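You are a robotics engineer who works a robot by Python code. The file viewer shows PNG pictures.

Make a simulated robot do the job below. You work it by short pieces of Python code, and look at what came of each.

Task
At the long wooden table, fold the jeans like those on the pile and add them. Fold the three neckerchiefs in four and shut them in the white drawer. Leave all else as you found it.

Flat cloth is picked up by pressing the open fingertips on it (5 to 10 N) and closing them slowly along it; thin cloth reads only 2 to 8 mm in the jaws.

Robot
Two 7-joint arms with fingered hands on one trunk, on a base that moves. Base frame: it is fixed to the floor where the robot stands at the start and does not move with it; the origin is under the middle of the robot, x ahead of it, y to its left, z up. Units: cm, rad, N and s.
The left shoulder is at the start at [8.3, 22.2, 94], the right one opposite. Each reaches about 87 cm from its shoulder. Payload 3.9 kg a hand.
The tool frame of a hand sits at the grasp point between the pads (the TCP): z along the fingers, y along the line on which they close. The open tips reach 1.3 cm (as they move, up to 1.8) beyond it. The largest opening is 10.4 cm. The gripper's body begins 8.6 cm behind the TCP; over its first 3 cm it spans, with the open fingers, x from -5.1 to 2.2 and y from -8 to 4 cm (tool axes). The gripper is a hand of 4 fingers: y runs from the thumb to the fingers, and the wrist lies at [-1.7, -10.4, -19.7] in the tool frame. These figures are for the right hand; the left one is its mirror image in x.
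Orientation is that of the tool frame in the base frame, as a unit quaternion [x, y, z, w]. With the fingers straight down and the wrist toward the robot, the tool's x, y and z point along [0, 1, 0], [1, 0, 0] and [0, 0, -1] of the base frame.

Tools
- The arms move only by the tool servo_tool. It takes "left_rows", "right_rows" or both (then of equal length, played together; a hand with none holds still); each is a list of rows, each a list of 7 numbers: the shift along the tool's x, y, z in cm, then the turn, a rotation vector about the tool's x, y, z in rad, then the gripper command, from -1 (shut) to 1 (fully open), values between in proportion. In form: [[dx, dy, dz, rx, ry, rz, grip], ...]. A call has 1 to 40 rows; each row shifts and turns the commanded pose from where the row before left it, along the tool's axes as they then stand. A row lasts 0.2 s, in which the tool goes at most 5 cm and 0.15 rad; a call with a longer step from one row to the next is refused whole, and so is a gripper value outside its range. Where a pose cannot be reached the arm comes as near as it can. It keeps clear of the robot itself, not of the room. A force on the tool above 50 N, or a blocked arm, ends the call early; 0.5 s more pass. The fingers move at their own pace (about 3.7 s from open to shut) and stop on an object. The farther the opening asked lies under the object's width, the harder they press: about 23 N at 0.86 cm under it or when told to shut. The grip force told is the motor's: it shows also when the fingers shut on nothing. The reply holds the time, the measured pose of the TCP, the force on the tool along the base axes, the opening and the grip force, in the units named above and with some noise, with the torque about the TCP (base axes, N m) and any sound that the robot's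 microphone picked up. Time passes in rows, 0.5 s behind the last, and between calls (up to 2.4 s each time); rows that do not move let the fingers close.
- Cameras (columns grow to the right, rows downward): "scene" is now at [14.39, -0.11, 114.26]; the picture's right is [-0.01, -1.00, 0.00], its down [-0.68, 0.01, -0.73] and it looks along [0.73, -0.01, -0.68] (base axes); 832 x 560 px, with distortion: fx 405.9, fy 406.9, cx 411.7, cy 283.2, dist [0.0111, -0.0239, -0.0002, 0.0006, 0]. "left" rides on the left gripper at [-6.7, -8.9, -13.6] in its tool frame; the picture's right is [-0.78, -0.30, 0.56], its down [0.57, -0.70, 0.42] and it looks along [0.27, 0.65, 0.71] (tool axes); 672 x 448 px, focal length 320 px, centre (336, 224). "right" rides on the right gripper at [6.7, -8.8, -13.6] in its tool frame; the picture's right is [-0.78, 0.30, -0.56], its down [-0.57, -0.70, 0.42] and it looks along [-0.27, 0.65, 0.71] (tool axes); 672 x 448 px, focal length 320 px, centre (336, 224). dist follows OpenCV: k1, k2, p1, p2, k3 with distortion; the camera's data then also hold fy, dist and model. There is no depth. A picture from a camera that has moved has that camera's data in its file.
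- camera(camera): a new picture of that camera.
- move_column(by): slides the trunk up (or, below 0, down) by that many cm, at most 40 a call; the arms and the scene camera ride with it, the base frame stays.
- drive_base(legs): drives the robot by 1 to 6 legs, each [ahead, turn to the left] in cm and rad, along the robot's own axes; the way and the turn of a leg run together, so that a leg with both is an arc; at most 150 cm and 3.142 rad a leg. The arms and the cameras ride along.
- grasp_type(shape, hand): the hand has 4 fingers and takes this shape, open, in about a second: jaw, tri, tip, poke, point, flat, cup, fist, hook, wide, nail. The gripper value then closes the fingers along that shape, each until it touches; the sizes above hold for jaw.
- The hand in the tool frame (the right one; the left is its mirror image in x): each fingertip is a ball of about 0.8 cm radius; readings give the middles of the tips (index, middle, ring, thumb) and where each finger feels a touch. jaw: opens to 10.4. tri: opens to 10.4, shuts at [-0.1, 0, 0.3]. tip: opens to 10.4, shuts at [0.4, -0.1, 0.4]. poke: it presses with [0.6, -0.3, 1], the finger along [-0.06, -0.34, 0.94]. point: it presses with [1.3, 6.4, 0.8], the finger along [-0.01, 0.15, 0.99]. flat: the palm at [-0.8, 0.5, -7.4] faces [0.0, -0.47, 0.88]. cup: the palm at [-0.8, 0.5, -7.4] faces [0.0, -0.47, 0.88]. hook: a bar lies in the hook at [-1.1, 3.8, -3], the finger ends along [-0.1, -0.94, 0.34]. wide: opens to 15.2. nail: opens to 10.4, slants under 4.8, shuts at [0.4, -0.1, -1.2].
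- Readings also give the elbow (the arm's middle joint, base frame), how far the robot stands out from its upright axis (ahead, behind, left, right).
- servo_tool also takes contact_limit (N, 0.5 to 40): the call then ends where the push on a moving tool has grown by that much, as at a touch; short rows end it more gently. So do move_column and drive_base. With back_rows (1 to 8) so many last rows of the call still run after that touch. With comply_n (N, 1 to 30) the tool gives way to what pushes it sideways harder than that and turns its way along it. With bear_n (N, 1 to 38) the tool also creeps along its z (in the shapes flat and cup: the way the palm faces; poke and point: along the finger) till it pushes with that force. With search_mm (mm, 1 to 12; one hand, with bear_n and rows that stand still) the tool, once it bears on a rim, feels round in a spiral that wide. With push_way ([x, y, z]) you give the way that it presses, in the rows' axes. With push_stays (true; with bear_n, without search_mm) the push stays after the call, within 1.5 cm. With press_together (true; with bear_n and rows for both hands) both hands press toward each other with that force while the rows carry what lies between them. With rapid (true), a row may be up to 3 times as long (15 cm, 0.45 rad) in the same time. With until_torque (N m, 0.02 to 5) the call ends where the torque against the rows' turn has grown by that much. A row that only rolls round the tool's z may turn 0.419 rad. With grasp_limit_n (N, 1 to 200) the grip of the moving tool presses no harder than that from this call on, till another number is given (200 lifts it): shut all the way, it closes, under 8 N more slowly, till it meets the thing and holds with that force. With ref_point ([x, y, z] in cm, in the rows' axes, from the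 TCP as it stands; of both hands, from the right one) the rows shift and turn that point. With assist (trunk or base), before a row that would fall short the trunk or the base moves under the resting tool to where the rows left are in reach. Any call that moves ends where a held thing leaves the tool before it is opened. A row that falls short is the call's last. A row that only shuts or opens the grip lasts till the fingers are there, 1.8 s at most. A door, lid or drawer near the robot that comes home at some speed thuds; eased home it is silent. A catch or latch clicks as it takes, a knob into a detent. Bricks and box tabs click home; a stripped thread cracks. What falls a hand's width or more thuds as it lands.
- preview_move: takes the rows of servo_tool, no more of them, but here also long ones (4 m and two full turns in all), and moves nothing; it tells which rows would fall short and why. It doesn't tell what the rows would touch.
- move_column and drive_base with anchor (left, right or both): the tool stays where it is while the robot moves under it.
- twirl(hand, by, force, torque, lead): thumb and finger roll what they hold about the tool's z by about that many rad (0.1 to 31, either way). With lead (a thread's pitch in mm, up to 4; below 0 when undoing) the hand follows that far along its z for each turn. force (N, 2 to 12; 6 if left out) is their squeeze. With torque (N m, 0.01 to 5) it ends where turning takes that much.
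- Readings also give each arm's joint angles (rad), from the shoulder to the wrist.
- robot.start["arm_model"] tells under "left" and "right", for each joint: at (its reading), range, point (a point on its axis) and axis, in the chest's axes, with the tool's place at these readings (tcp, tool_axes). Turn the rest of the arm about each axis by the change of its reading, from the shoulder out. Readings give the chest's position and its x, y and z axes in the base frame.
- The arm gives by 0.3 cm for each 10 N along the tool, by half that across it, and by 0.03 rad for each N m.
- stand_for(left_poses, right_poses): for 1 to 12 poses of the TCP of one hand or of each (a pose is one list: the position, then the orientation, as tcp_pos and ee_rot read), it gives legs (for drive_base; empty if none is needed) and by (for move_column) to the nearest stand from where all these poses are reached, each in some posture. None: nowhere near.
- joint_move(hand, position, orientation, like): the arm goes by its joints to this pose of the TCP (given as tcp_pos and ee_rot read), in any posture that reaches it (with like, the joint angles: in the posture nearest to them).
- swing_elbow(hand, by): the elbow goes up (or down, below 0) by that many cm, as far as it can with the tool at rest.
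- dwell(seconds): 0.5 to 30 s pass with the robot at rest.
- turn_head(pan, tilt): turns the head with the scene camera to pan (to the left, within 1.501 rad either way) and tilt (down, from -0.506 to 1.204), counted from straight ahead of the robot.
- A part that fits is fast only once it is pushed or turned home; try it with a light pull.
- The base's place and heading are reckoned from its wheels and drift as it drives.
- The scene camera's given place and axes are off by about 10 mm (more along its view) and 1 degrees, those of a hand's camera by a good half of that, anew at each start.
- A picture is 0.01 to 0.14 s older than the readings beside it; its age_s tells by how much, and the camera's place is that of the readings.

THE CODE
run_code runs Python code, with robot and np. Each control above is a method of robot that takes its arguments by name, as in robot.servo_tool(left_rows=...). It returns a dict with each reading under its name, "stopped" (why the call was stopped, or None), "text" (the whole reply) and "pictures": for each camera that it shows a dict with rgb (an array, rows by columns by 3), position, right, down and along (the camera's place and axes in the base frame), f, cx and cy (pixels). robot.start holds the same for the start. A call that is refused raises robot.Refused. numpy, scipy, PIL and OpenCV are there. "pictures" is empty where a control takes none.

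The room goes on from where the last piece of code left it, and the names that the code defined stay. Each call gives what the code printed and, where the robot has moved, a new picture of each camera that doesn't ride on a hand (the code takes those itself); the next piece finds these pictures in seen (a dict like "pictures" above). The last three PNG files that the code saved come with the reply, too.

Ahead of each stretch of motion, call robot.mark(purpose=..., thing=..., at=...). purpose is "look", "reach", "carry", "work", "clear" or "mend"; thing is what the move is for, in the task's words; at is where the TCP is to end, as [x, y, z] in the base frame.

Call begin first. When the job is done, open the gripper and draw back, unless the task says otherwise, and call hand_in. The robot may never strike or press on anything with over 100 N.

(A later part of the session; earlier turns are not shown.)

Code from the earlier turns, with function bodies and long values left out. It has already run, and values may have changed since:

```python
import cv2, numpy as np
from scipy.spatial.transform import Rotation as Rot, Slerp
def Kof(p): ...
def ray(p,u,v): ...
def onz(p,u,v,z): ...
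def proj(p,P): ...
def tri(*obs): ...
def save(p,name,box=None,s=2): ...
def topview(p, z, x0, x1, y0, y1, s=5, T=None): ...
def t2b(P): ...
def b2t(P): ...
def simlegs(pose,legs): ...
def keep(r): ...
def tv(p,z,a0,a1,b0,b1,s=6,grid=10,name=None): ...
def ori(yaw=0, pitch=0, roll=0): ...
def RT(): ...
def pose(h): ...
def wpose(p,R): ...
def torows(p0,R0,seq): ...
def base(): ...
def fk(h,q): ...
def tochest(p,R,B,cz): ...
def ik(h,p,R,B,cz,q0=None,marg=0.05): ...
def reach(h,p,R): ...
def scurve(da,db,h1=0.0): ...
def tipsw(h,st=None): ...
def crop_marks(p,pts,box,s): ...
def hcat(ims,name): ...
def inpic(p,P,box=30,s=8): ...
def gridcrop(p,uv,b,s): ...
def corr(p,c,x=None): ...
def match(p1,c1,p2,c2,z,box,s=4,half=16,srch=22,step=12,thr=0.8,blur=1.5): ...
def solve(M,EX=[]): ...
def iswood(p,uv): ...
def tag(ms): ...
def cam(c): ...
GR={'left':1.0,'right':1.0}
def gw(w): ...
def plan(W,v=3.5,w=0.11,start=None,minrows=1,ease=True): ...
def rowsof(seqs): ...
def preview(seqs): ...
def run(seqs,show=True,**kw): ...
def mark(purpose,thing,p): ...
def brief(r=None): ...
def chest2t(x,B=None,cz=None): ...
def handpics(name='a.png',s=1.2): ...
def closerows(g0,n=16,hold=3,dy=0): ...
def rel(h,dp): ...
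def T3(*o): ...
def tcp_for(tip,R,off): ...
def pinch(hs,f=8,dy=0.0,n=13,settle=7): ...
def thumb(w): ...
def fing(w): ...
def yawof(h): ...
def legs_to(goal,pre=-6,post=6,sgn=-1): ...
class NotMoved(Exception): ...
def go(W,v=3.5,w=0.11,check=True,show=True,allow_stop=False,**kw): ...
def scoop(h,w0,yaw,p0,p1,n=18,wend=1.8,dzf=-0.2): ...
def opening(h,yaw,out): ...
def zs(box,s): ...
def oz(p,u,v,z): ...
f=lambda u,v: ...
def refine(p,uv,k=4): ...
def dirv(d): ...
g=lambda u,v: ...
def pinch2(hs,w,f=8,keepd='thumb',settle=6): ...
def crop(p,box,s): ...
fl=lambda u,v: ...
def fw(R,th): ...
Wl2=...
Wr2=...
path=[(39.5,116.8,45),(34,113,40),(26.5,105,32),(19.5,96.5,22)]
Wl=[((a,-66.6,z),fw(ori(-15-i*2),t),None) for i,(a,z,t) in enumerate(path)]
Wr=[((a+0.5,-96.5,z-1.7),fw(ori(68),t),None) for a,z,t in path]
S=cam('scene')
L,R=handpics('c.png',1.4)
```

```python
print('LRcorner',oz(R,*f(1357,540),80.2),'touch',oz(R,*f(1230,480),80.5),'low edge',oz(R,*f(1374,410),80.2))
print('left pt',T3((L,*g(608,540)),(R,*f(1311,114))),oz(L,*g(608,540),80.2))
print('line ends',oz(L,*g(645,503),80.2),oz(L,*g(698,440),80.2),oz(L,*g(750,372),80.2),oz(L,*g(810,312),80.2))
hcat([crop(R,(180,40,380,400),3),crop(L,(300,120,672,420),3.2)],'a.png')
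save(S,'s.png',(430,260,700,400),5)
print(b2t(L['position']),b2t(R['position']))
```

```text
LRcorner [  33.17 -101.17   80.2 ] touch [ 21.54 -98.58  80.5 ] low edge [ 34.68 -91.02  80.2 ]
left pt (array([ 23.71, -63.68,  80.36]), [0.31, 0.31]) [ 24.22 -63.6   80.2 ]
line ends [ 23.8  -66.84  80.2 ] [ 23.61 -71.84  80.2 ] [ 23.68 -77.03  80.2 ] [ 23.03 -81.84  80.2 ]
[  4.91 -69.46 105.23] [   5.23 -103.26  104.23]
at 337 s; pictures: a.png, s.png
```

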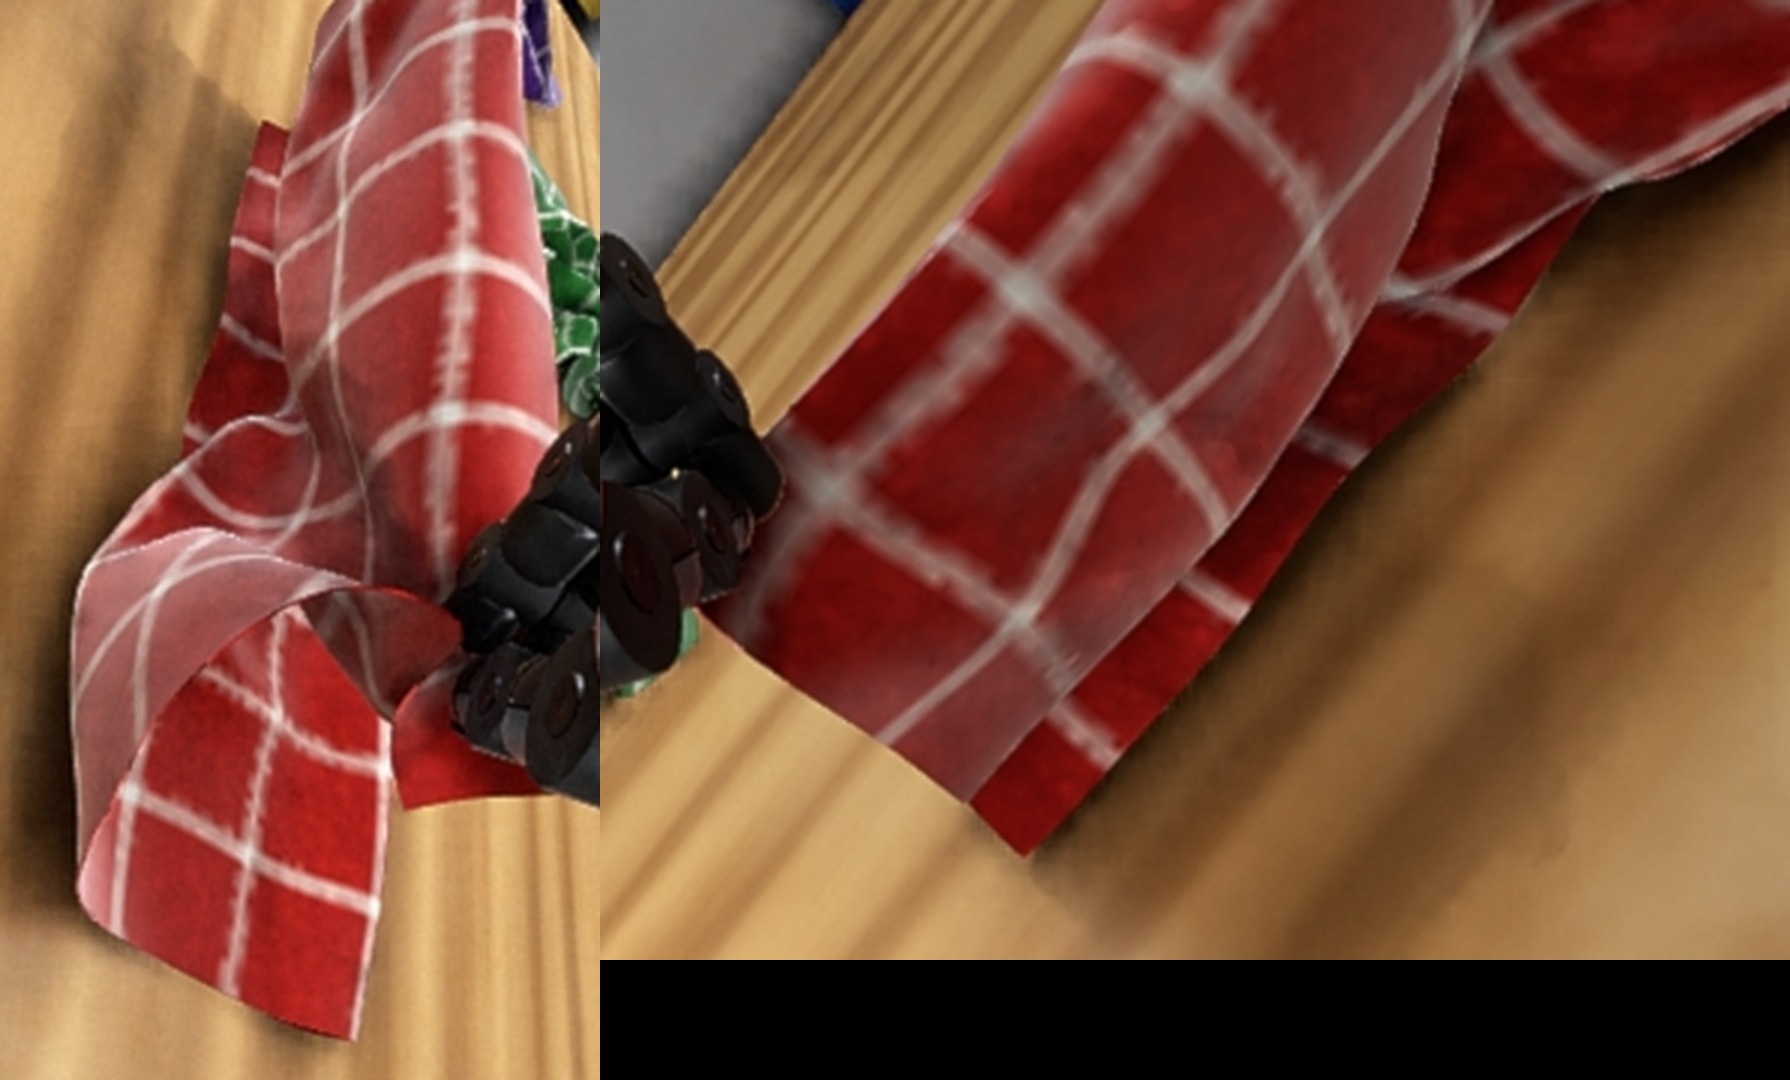

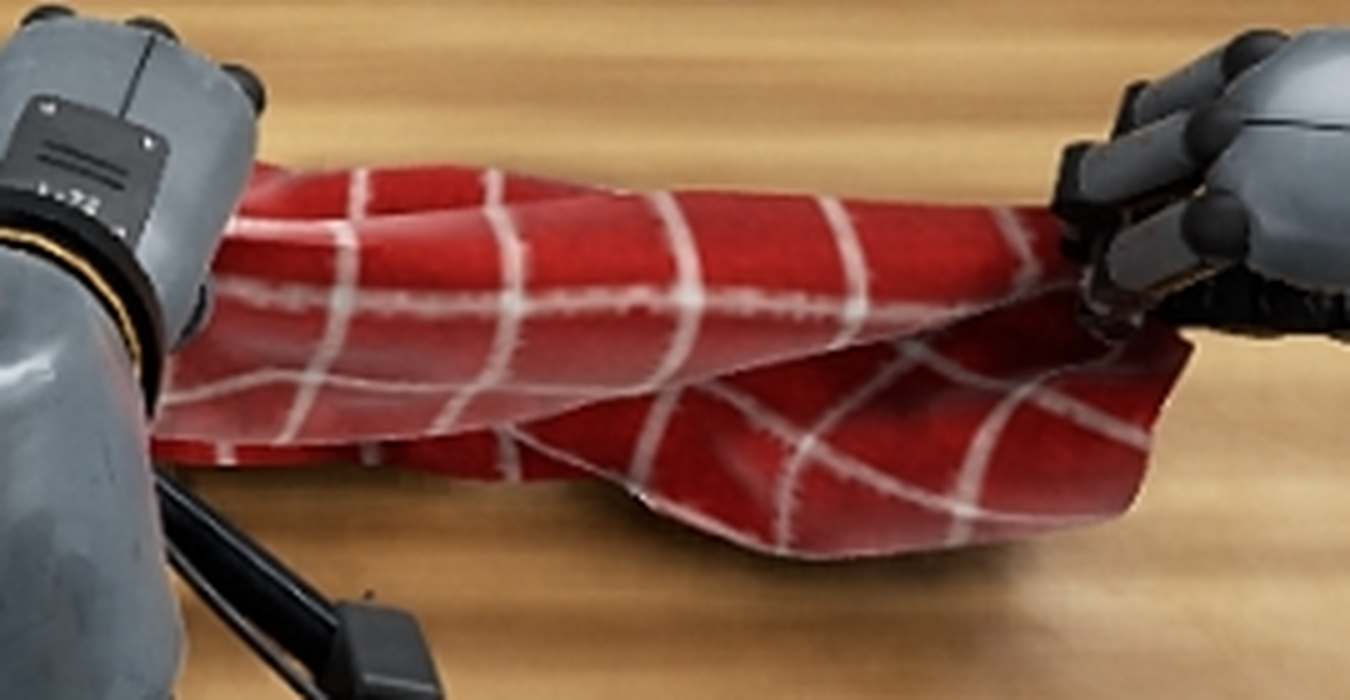

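```python
Wl=[((26,-66.6,108),fw(ori(-18),38),None),((33,-66.6,119),fw(ori(-15),50),None)]
Wr=[((26.5,-96.6,106.4),fw(ori(70),45),None),((34.5,-96.8,117.3),fw(ori(70),62),None)]
mark('mend','red neckerchief',Wr[-1][0])
go({'left':Wl,'right':Wr},v=[2.8,2.4],w=0.08)
keep(robot.dwell(seconds=0.6))
S=cam('scene'); save(S,'s.png',(330,0,800,380),3); L,R=handpics('c.png',1.4)
```

```text
t 339.6 stopped None base [-26.95 -60.41   0.02] cz 121.37
  left [ 32.97 -66.64 119.18] F [-0.2 -0.5 -0.8] w 0.15 gf 23.5 elb [  5. -34. 106.] q [ 0.91  0.35 -0.92  1.96 -0.35 -1.37  0.93]
  right [ 34.49 -96.82 117.35] F [-0.3  0.7 -0.5] w 0.28 gf 23.2 elb [ -19. -111.  121.] q [-0.22  1.54  0.42  1.98  2.2  -0.47 -1.58]
  > left joints allow a turn about the tool's z of: [4.712, -1.396]
  > right joints allow a turn about the tool's z of: [1.396, -2.967]
  > stops so far: 1
at 341 s; pictures: scene, s.png, c.png
```

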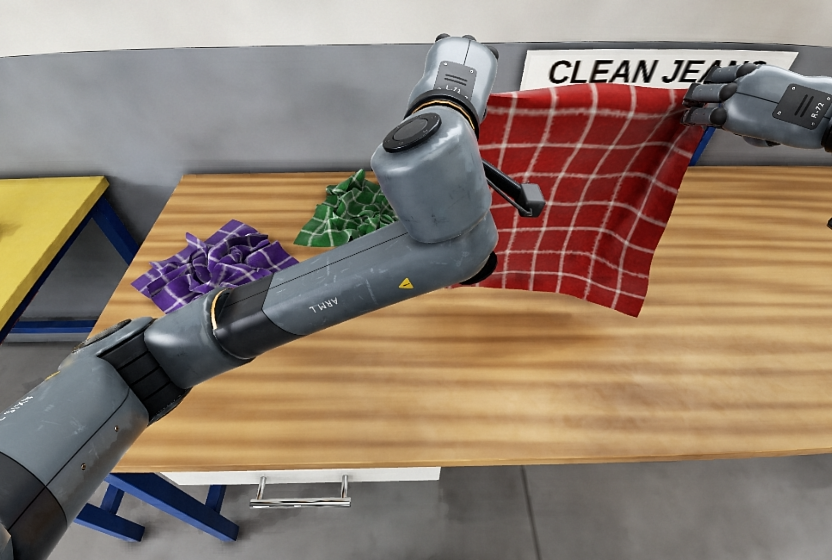

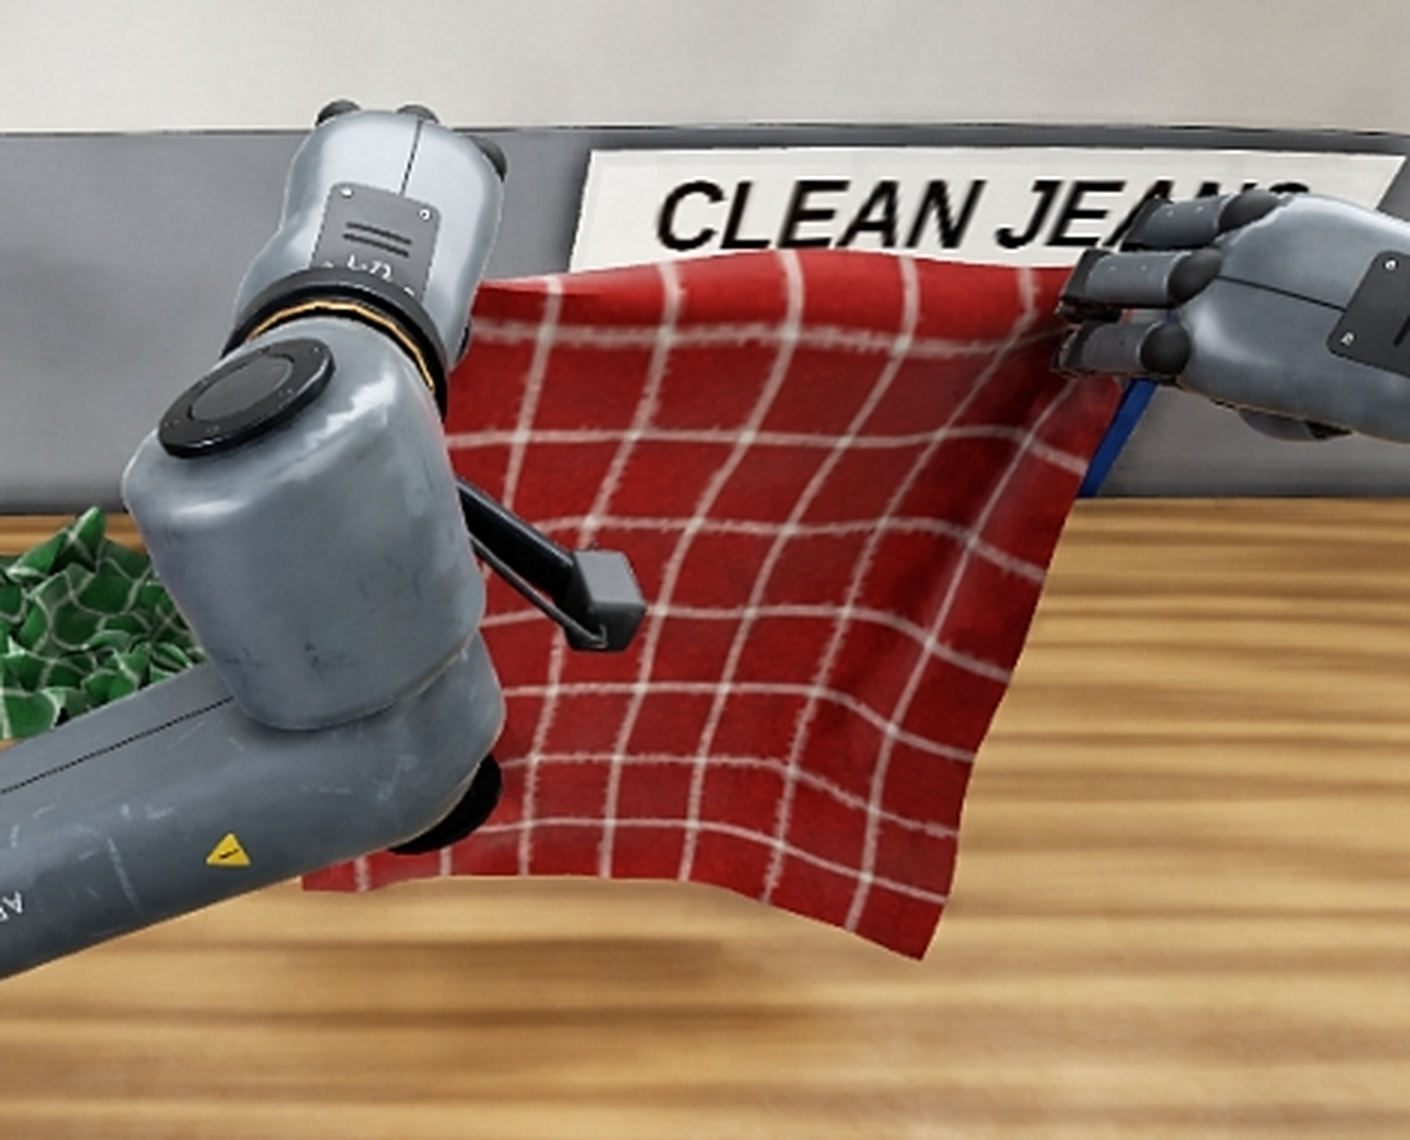

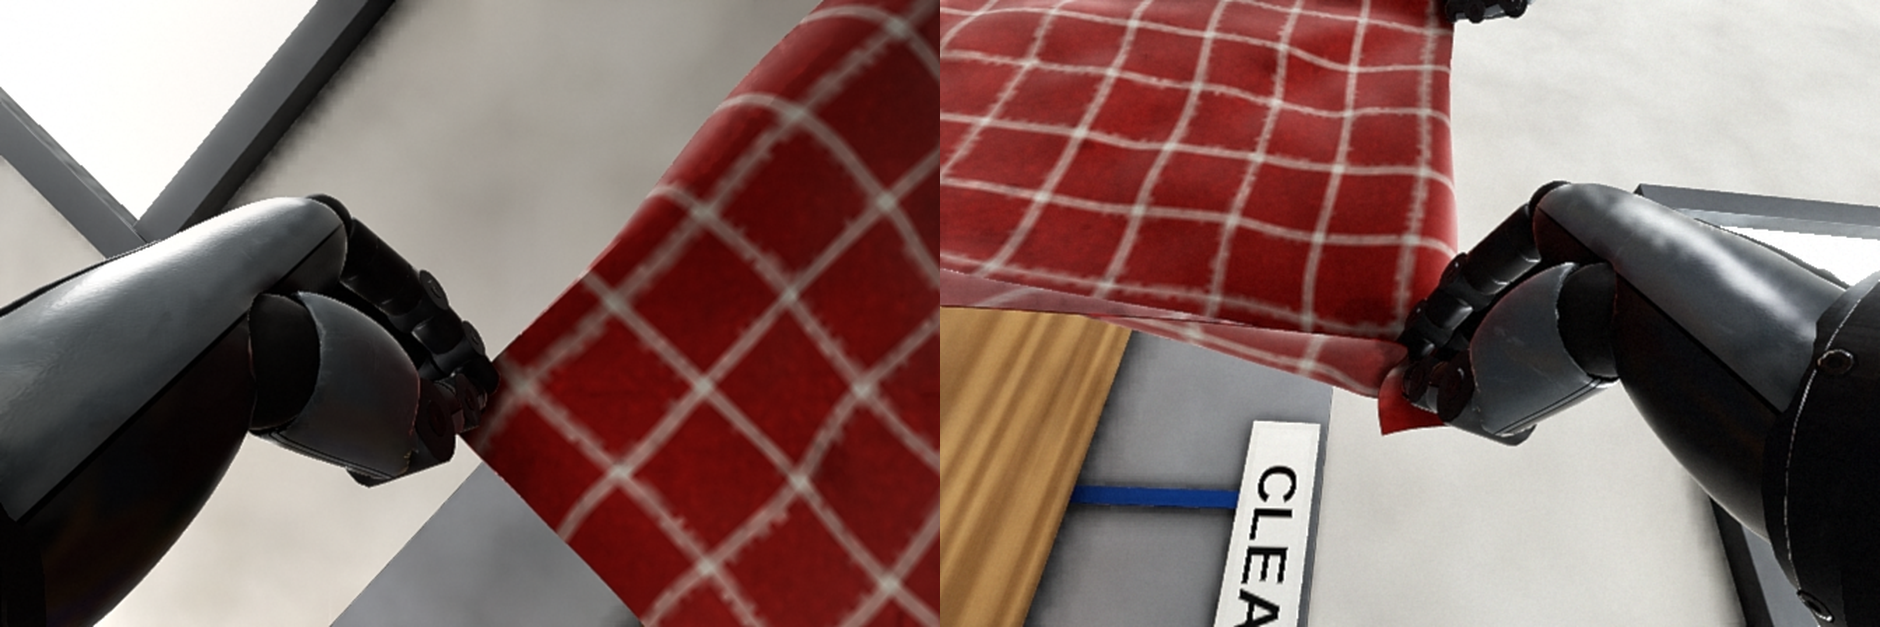

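```python
def chain(rows,z0=39.0,Lc=37.0,N=16,drag=0.0,tau=0.08,T=None):
    dt=0.001; l=Lc/N; x=np.stack([np.zeros(N+1),z0-l*np.arange(N+1)],1); v=np.zeros_like(x)
    cum=np.vstack([[0,0],np.cumsum(rows,0)])+[0,z0]; ts=np.arange(len(cum))*0.2; h=x[0].copy(); h2=h.copy(); out=[]
    for k in range(int((ts[-1]+0.4)/dt)):
        t=k*dt; aim=np.array([np.interp(t,ts,cum[:,0]),np.interp(t,ts,cum[:,1])]); h2+=(aim-h2)*dt/tau; h+=(h2-h)*dt/tau
        v[:,1]-=981*dt; v*=1-drag*dt; p=x+v*dt; p[0]=h
        for it in range(6):
            for s in (0,1):
                i=np.arange(s,N,2); d=p[i+1]-p[i]; n=np.linalg.norm(d,axis=1,keepdims=True); c=(n-l)*d/n
                w0=np.where(i==0,0,0.5)[:,None]; p[i]+=w0*c; p[i+1]-=(1-w0)*c
        v=(p-x)/dt; x=p
        if x[-1,1]<0:
            d=x[-1]-x[-4]; return dict(t=round(t,2),tip=x[-1,0].round(1),hand=x[0].round(1),slope=np.degrees(np.arctan2(d[0],-d[1])).round(),vx=v[-1,0].round())
A=[(4.9,0),(4.9,0),(4.4,0),(-4.7,-1.3),(-4.0,-2.8),(-3.6,-3.3),(-3.4,-3.5),(-3.2,-3.6)]
Bq=[(4.9,0),(4.9,0),(4.4,0),(-4.0,-2.8),(-3.6,-3.3),(-3.4,-3.5),(-3.2,-3.6)]
Cq=[(4,0),(6,0),(4,0),(-6,-2),(-7,-6),(-5,-6),(-3,-4)]
Dq=[(7,0),(7,0),(0,0),(-7,-3),(-7,-6),(-5,-6),(-3,-4)]
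for nm,r in dict(A=A,B=Bq,C=Cq,D=Dq).items():
    for dr in (0.3,3):
        for tau in (0.05,0.12): print(nm,dr,tau,chain(np.array(r,float),drag=dr,tau=tau))
```

```text
A 0.3 0.05 {'t': 1.1, 'tip': np.float64(15.4), 'hand': array([ 5.6, 34.9]), 'slope': np.float64(38.0), 'vx': np.float64(-105.0)}
A 0.3 0.12 {'t': 1.16, 'tip': np.float64(15.9), 'hand': array([ 6.9, 35.7]), 'slope': np.float64(24.0), 'vx': np.float64(-66.0)}
A 3 0.05 {'t': 1.08, 'tip': np.float64(16.5), 'hand': array([ 5.9, 35.1]), 'slope': np.float64(31.0), 'vx': np.float64(-46.0)}
A 3 0.12 {'t': 1.13, 'tip': np.float64(15.6), 'hand': array([ 7.3, 36. ]), 'slope': np.float64(19.0), 'vx': np.float64(-22.0)}
B 0.3 0.05 {'t': 1.05, 'tip': np.float64(19.9), 'hand': array([ 7.5, 33.7]), 'slope': np.float64(45.0), 'vx': np.float64(-68.0)}
B 0.3 0.12 {'t': 1.08, 'tip': np.float64(19.8), 'hand': array([ 8.9, 35.1]), 'slope': np.float64(29.0), 'vx': np.float64(-30.0)}
B 3 0.05 {'t': 0.89, 'tip': np.float64(17.3), 'hand': array([10.4, 36.3]), 'slope': np.float64(3.0), 'vx': np.float64(22.0)}
B 3 0.12 {'t': 0.97, 'tip': np.float64(15.3), 'hand': array([10.5, 36.7]), 'slope': np.float64(6.0), 'vx': np.float64(23.0)}
C 0.3 0.05 {'t': 1.06, 'tip': np.float64(18.6), 'hand': array([ 2.3, 32. ]), 'slope': np.float64(51.0), 'vx': np.float64(-85.0)}
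C 0.3 0.12 {'t': 1.1, 'tip': np.float64(18.7), 'hand': array([ 5. , 34.1]), 'slope': np.float64(33.0), 'vx': np.float64(-47.0)}
C 3 0.05 {'t': 1.0, 'tip': np.float64(18.9), 'hand': array([ 4.5, 33.9]), 'slope': np.float64(32.0), 'vx': np.float64(-11.0)}
C 3 0.12 {'t': 1.02, 'tip': np.float64(16.2), 'hand': array([ 7.3, 35.9]), 'slope': np.float64(16.0), 'vx': np.float64(11.0)}
D 0.3 0.05 {'t': 0.99, 'tip': np.float64(19.7), 'hand': array([ 3.7, 33.1]), 'slope': np.float64(31.0), 'vx': np.float64(-78.0)}
D 0.3 0.12 {'t': 1.06, 'tip': np.float64(19.2), 'hand': array([ 5.5, 34.2]), 'slope': np.float64(30.0), 'vx': np.float64(-60.0)}
D 3 0.05 {'t': 0.96, 'tip': np.float64(19.3), 'hand': array([ 4.8, 34. ]), 'slope': np.float64(25.0), 'vx': np.float64(-29.0)}
D 3 0.12 {'t': 1.01, 'tip': np.float64(18.0), 'hand': array([ 7. , 35.3]), 'slope': np.float64(19.0), 'vx': np.float64(-10.0)}
at 341 s; pictures: none, as the robot has not moved
```

```python
steps=[(4,0),(6,0),(4,0),(-6,-2),(-7,-6),(-5,-6),(-3,-4),(-2,-2.5)]
def stepseq(h,steps,dth=0):
    p,R0=pose(h); out=[]
    for i,(da,dz) in enumerate(steps):
        p=p+np.array([da,0,dz]); out.append((p,fw(R0,dth*max(0,i-3)/(len(steps)-4)),GR[h]))
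    return out
seqs={'left':stepseq('left',steps,-12),'right':stepseq('right',steps,-8)}
t=preview(seqs); print(t)
if 'fall short' not in t:
    mark('work','red neckerchief',seqs['right'][-1][0])
    keep(robot.servo_tool(rapid=True,**rowsof(seqs))); brief()
S=cam('scene'); tv(S,80.2,0,55,-115,-45,13,10,'t.png'); L,R=handpics('c.png',1.4)
```

```text
every row is in reach
t 345.1 stopped None base [-26.95 -60.41   0.02] cz 121.37
  left [ 23.92 -66.7   98.64] F [-0.1 -0.6 -0.6] w 0.15 gf 22.8 elb [ -4. -30.  98.] q [ 0.53  0.4  -1.2   2.02 -0.61 -1.34  1.14]
  right [ 25.44 -96.73  96.87] F [ 0.1  0.4 -0.1] w 0.28 gf 22.6 elb [ -27. -109.  111.] q [-0.51  1.14  0.33  2.13  2.   -0.5  -1.8 ]
  > left joints allow a turn about the tool's z of: [5.236, -0.873]
  > right joints allow a turn about the tool's z of: [4.189, -3.665]
  > stops so far: 1
at 346 s; pictures: scene, t.png, c.png
```

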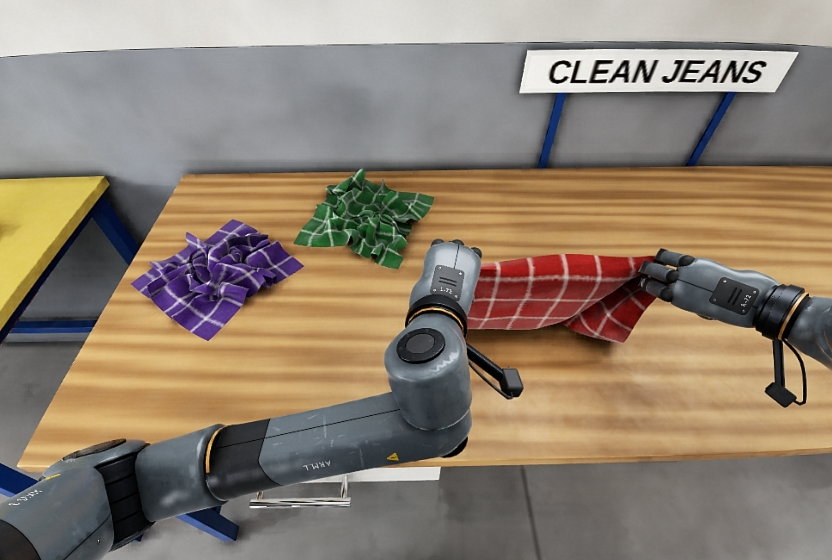

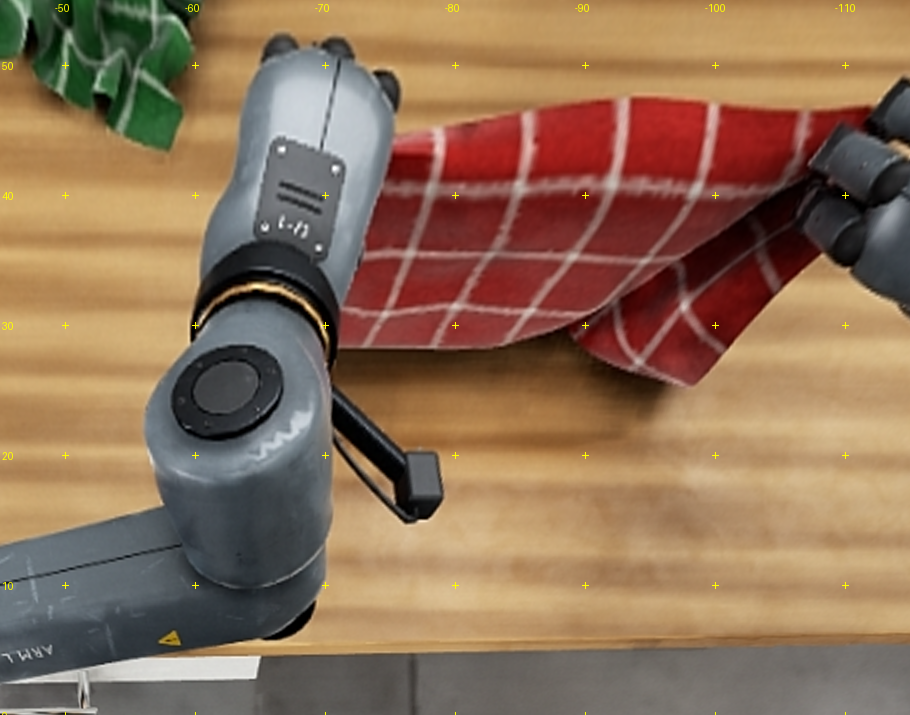

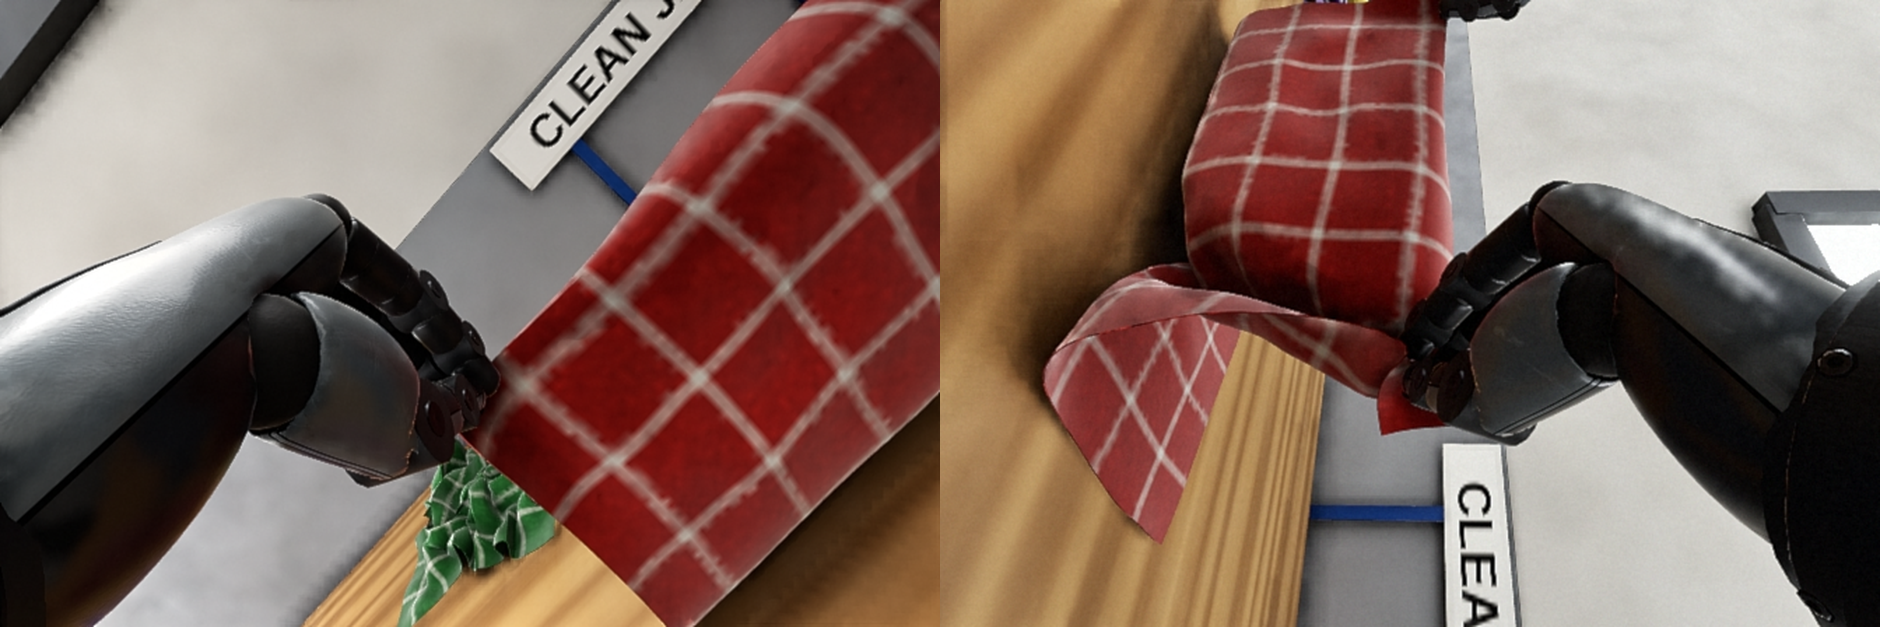

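```python
for nm,uv in dict(corner=(1161,545),e1=(1186,484),e2=(1209,420),e3=(1226,372),e4=(1238,333),s1=(1128,515),s2=(1092,471),s3=(1048,398)).items(): print(nm,oz(R,*f(*uv),80.2))
hcat([crop(R,(50,150,260,410),4),crop(L,(250,250,672,448),2.2)],'a.png')
```

```text
corner [  39.26 -102.09   80.2 ]
e1 [ 40.36 -98.23  80.2 ]
e2 [ 41.29 -93.37  80.2 ]
e3 [ 42.08 -89.02  80.2 ]
e4 [ 42.5  -85.09  80.2 ]
s1 [  34.93 -100.86   80.2 ]
s2 [ 30.87 -99.31  80.2 ]
s3 [ 26.51 -97.07  80.2 ]
at 346 s; pictures: a.png
```

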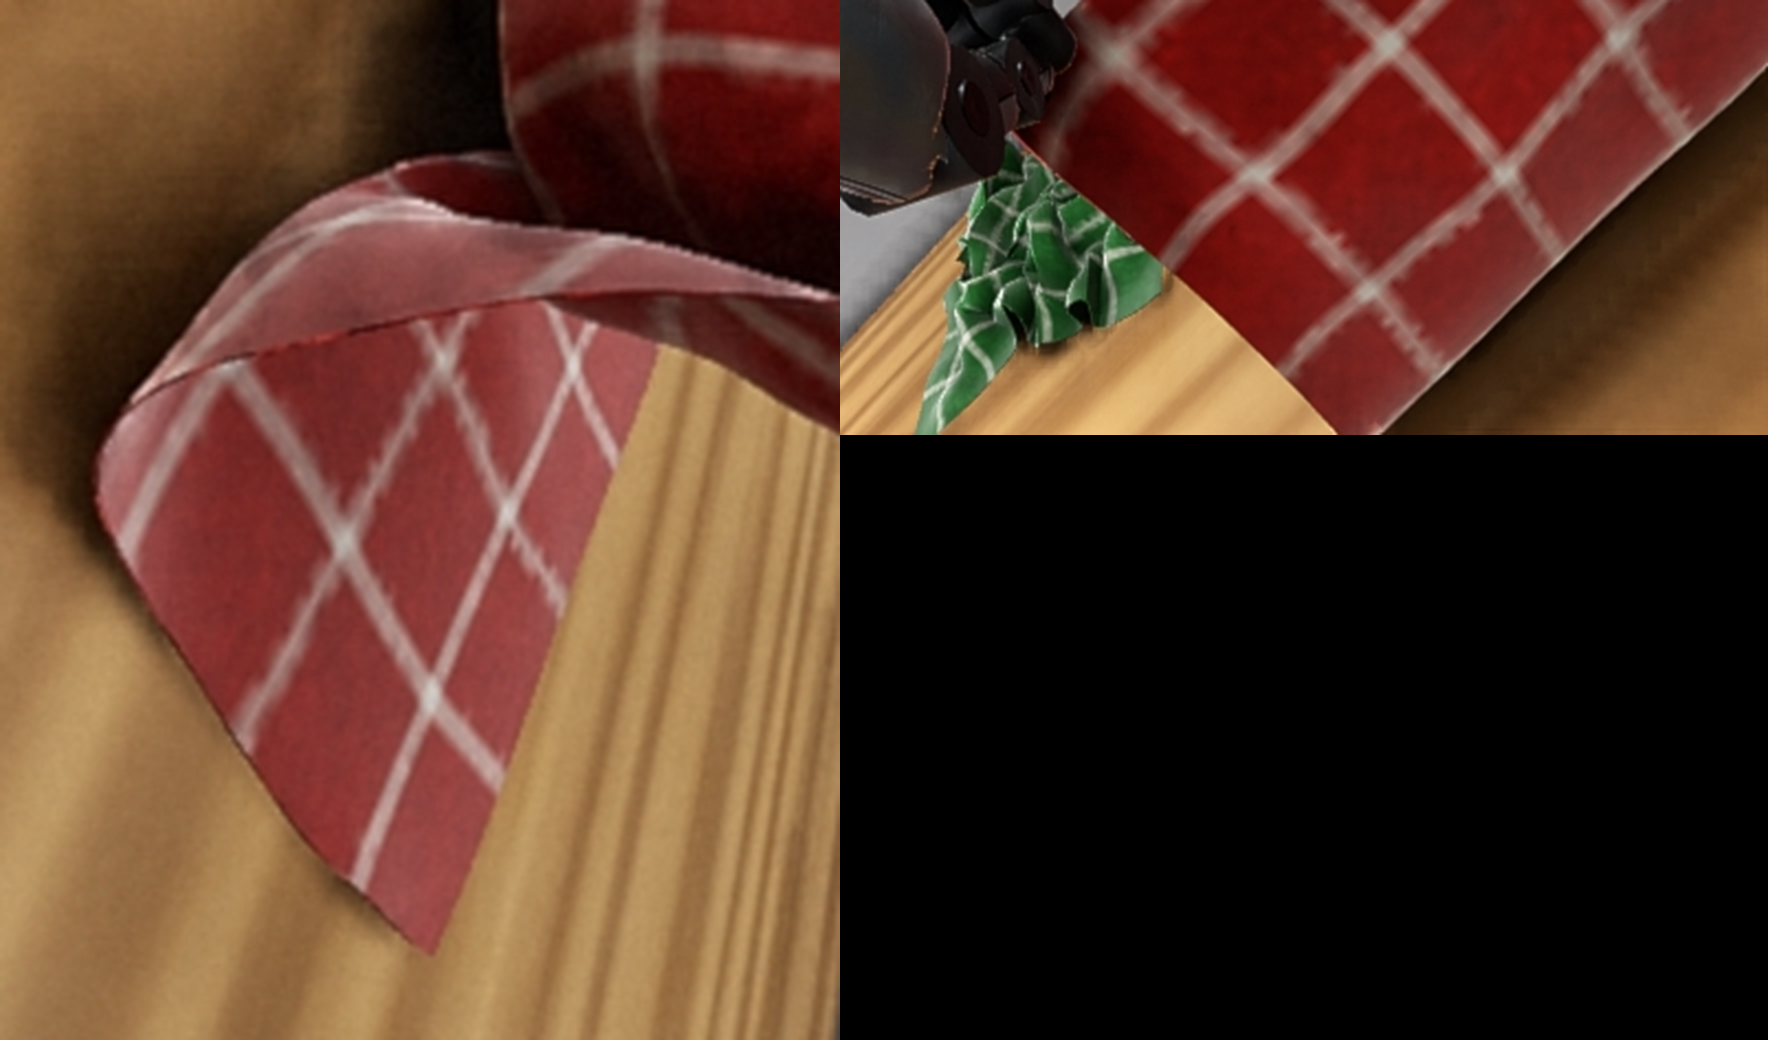

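```python
Wl=[((22.5,-66.6,95),fw(ori(-15),32),None),((26.5,-66.4,92),fw(ori(-15),22),None),((35,-66.2,88),fw(ori(-12),8),None)]
Wr=[((23,-96.8,92.8),fw(ori(70),48),None),((25.5,-96.7,90.3),fw(ori(70),34),None),((31,-96.3,87.3),fw(ori(68),16),None)]
mark('work','red neckerchief',Wr[-1][0])
go({'left':Wl,'right':Wr},v=2.0,w=0.08)
S=cam('scene'); tv(S,80.2,0,55,-115,-45,13,10,'t.png'); L,R=handpics('c.png',1.4)
```

```text
t 348.8 stopped None base [-26.95 -60.41   0.02] cz 121.37
  left [ 34.95 -66.14  88.02] F [-0.3 -0.4 -0.2] w 0.15 gf 23.2 elb [  1. -36. 101.] q [ 0.71  0.23 -0.95  1.51  0.07 -1.22  0.95]
  right [ 30.97 -96.29  87.3 ] F [ 0.1  0.5 -0.2] w 0.25 gf 23.0 elb [ -11. -109.  113.] q [ 0.28  1.26 -0.4   1.66  1.83 -0.87 -1.2 ]
  > left joints allow a turn about the tool's z of: [2.094, -1.222]
  > right joints allow a turn about the tool's z of: [0.349, -2.618]
  > stops so far: 1
at 349 s; pictures: scene, t.png, c.png
```

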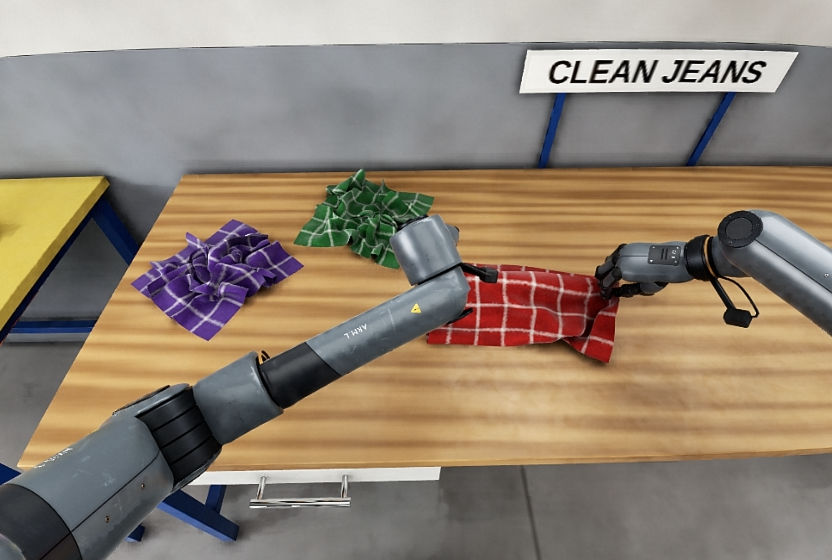

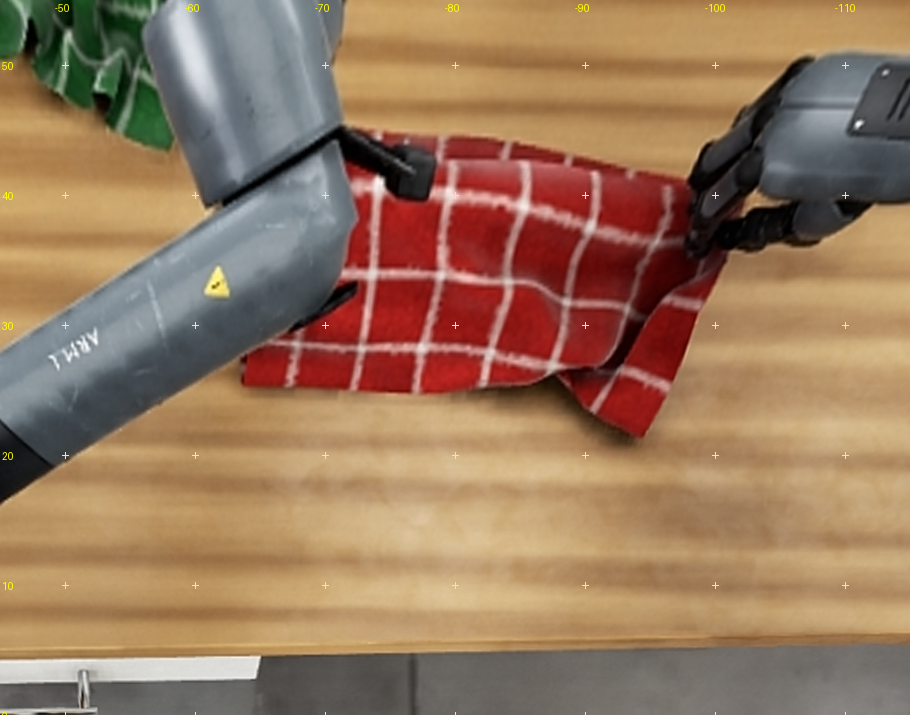

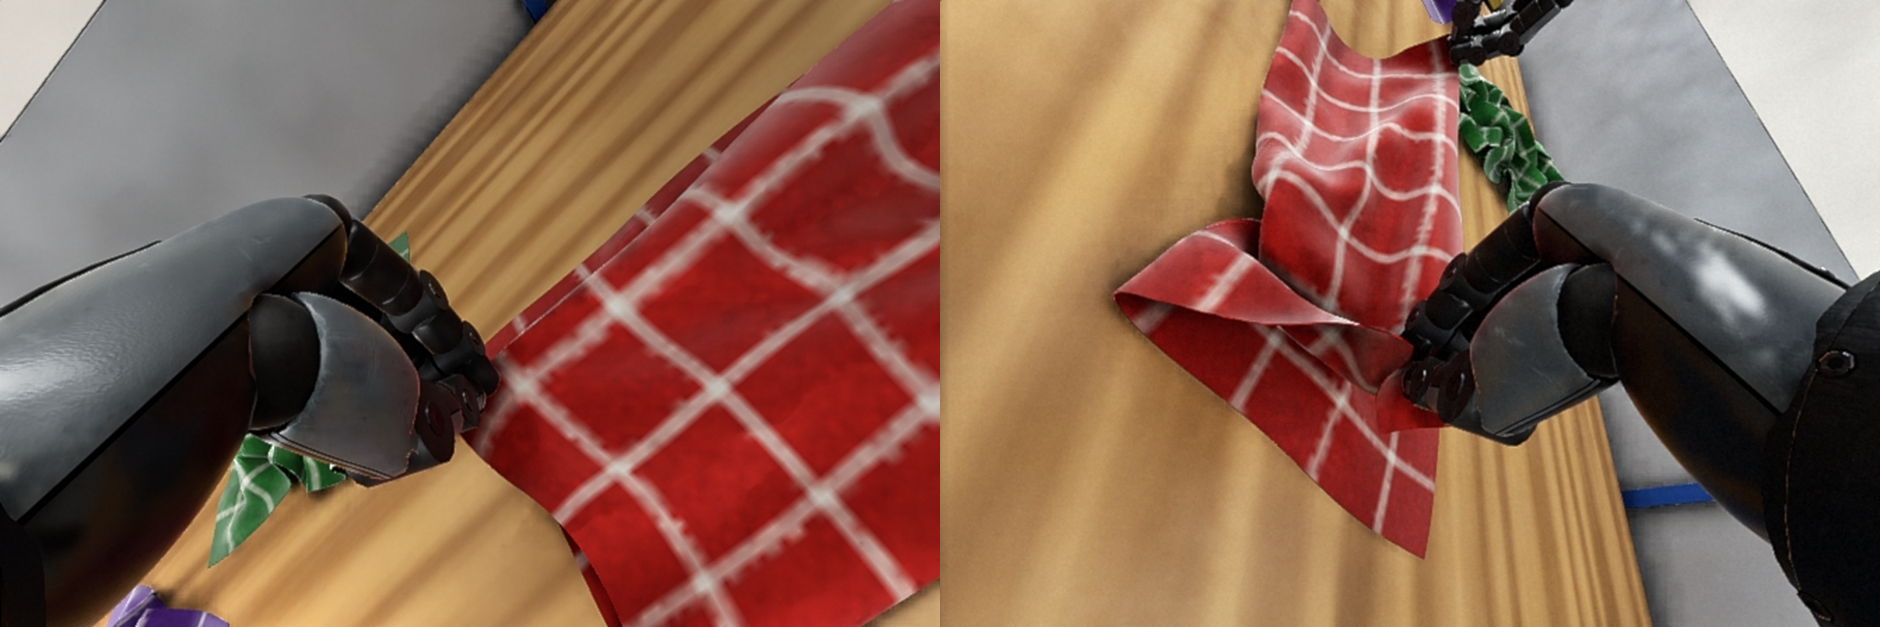

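```python
Wl=[((41.5,-66,85.5),fw(ori(-12),5),None),((44.3,-65.9,82.6),fw(ori(-12),5),None)]
Wr=[((36.5,-96,85),fw(ori(68),12),None),((39.3,-96,82.9),fw(ori(68),12),None)]
mark('work','red neckerchief',Wr[-1][0])
go({'left':Wl,'right':Wr},v=1.6,w=0.08)
S=cam('scene'); tv(S,80.2,10,55,-115,-45,13,10,'t.png'); L,R=handpics('c.png',1.4)
```

```text
t 351.2 stopped None base [-26.95 -60.41   0.02] cz 121.34
  left [ 44.25 -65.92  82.57] F [-0.4 -0.5 -0.1] w 0.15 gf 23.6 elb [  5. -41. 106.] q [ 0.96  0.09 -1.01  0.89  0.3  -0.87  0.9 ]
  right [ 39.28 -96.09  82.87] F [-0.1  0.3 -0.1] w 0.25 gf 23.5 elb [  -1. -102.  109.] q [ 0.64  0.94 -0.55  1.11  1.74 -1.03 -1.34]
  > left joints allow a turn about the tool's z of: [0.698, -0.698]
  > right joints allow a turn about the tool's z of: [0.524, -0.524]
  > stops so far: 1
at 351 s; pictures: scene, t.png, c.png
```

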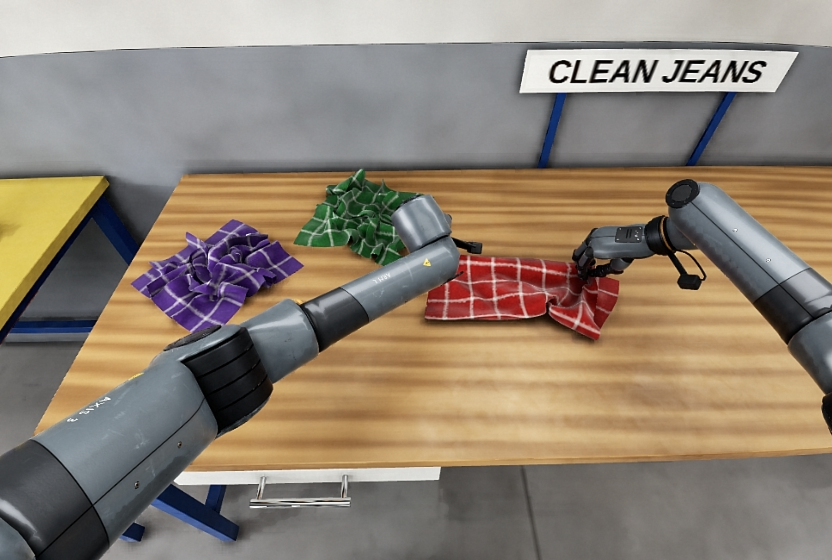

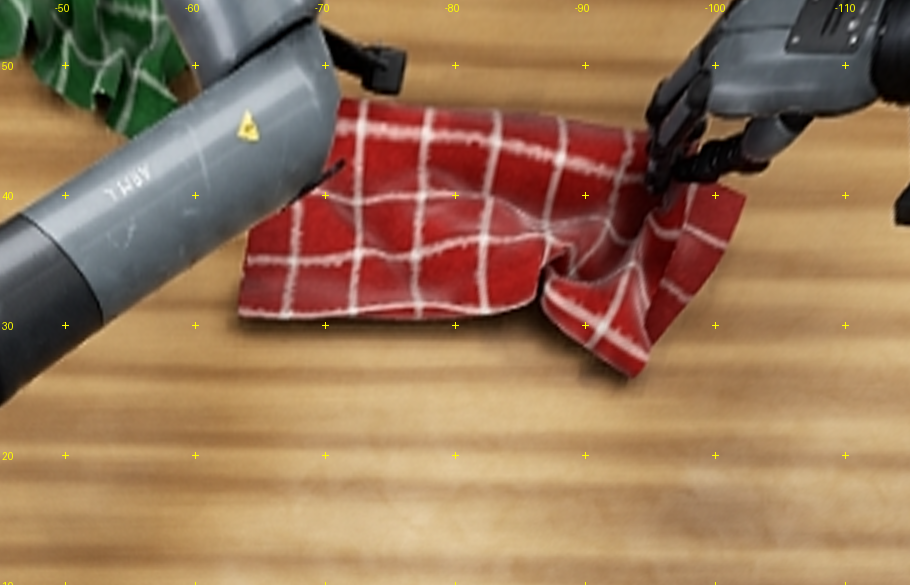

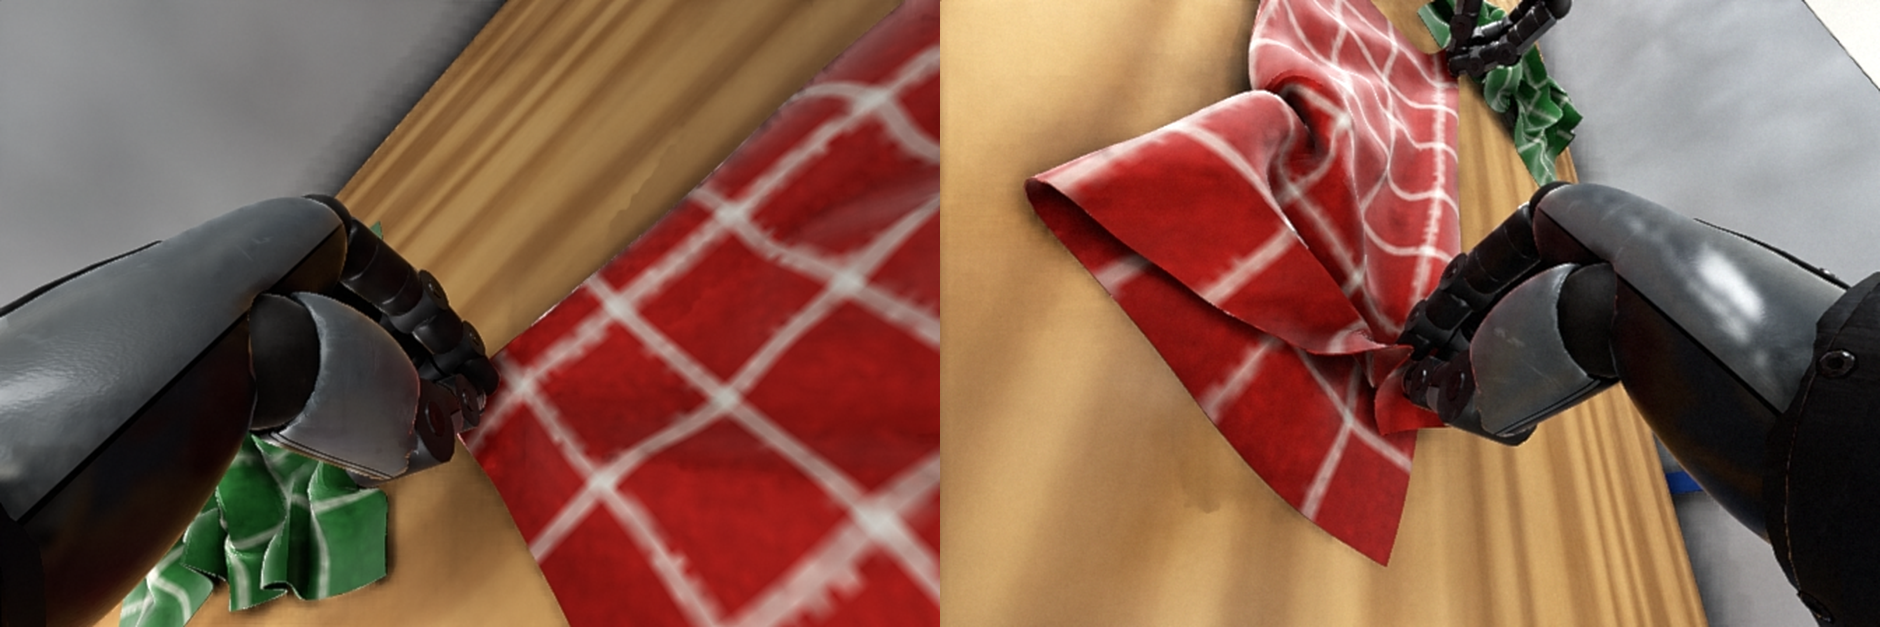

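```python
pl,Rl=pose('left'); pr,Rr=pose('right')
Wl=[(pl+[0.8,-0.1,-0.2],Rl,gw(2.2)),(pl+[1.0,0.5,3],Rl,gw(3.5)),((38,-56,94),ori(-20,5),gw(5))]
Wr=[(pr+[-0.5,-1.3,-0.2],Rr,gw(3.0)),(pr+[-1,-3,3],Rr,gw(5)),((33,-106,92),ori(68,0,-8),gw(5))]
mark('clear','red neckerchief',Wr[-1][0])
go({'left':Wl,'right':Wr},v=[1,1.5,3],w=0.08,allow_stop=True)
S=cam('scene'); tv(S,80.5,10,55,-115,-45,13,10,'t.png'); L,R=handpics('c.png',1.4)
```

```text
t 354.8 stopped None base [-26.95 -60.41   0.02] cz 121.31
  left [ 38.06 -56.    94.03] F [0.  0.  0.4] w 4.9 gf 0.1 elb [  2. -27. 105.] q [ 0.77  0.55 -0.81  1.7   0.51 -1.18  0.68]
  right [  33.05 -106.03   92.05] F [-0.1 -0.2 -0.5] w 5.0 gf 0.1 elb [  -6. -108.  115.] q [ 0.55  1.24 -0.44  1.26  1.88 -1.25 -1.31]
  > left joints allow a turn about the tool's z of: [1.92, -2.269]
  > right joints allow a turn about the tool's z of: [0.873, -1.047]
  > stops so far: 1
at 355 s; pictures: scene, t.png, c.png
```

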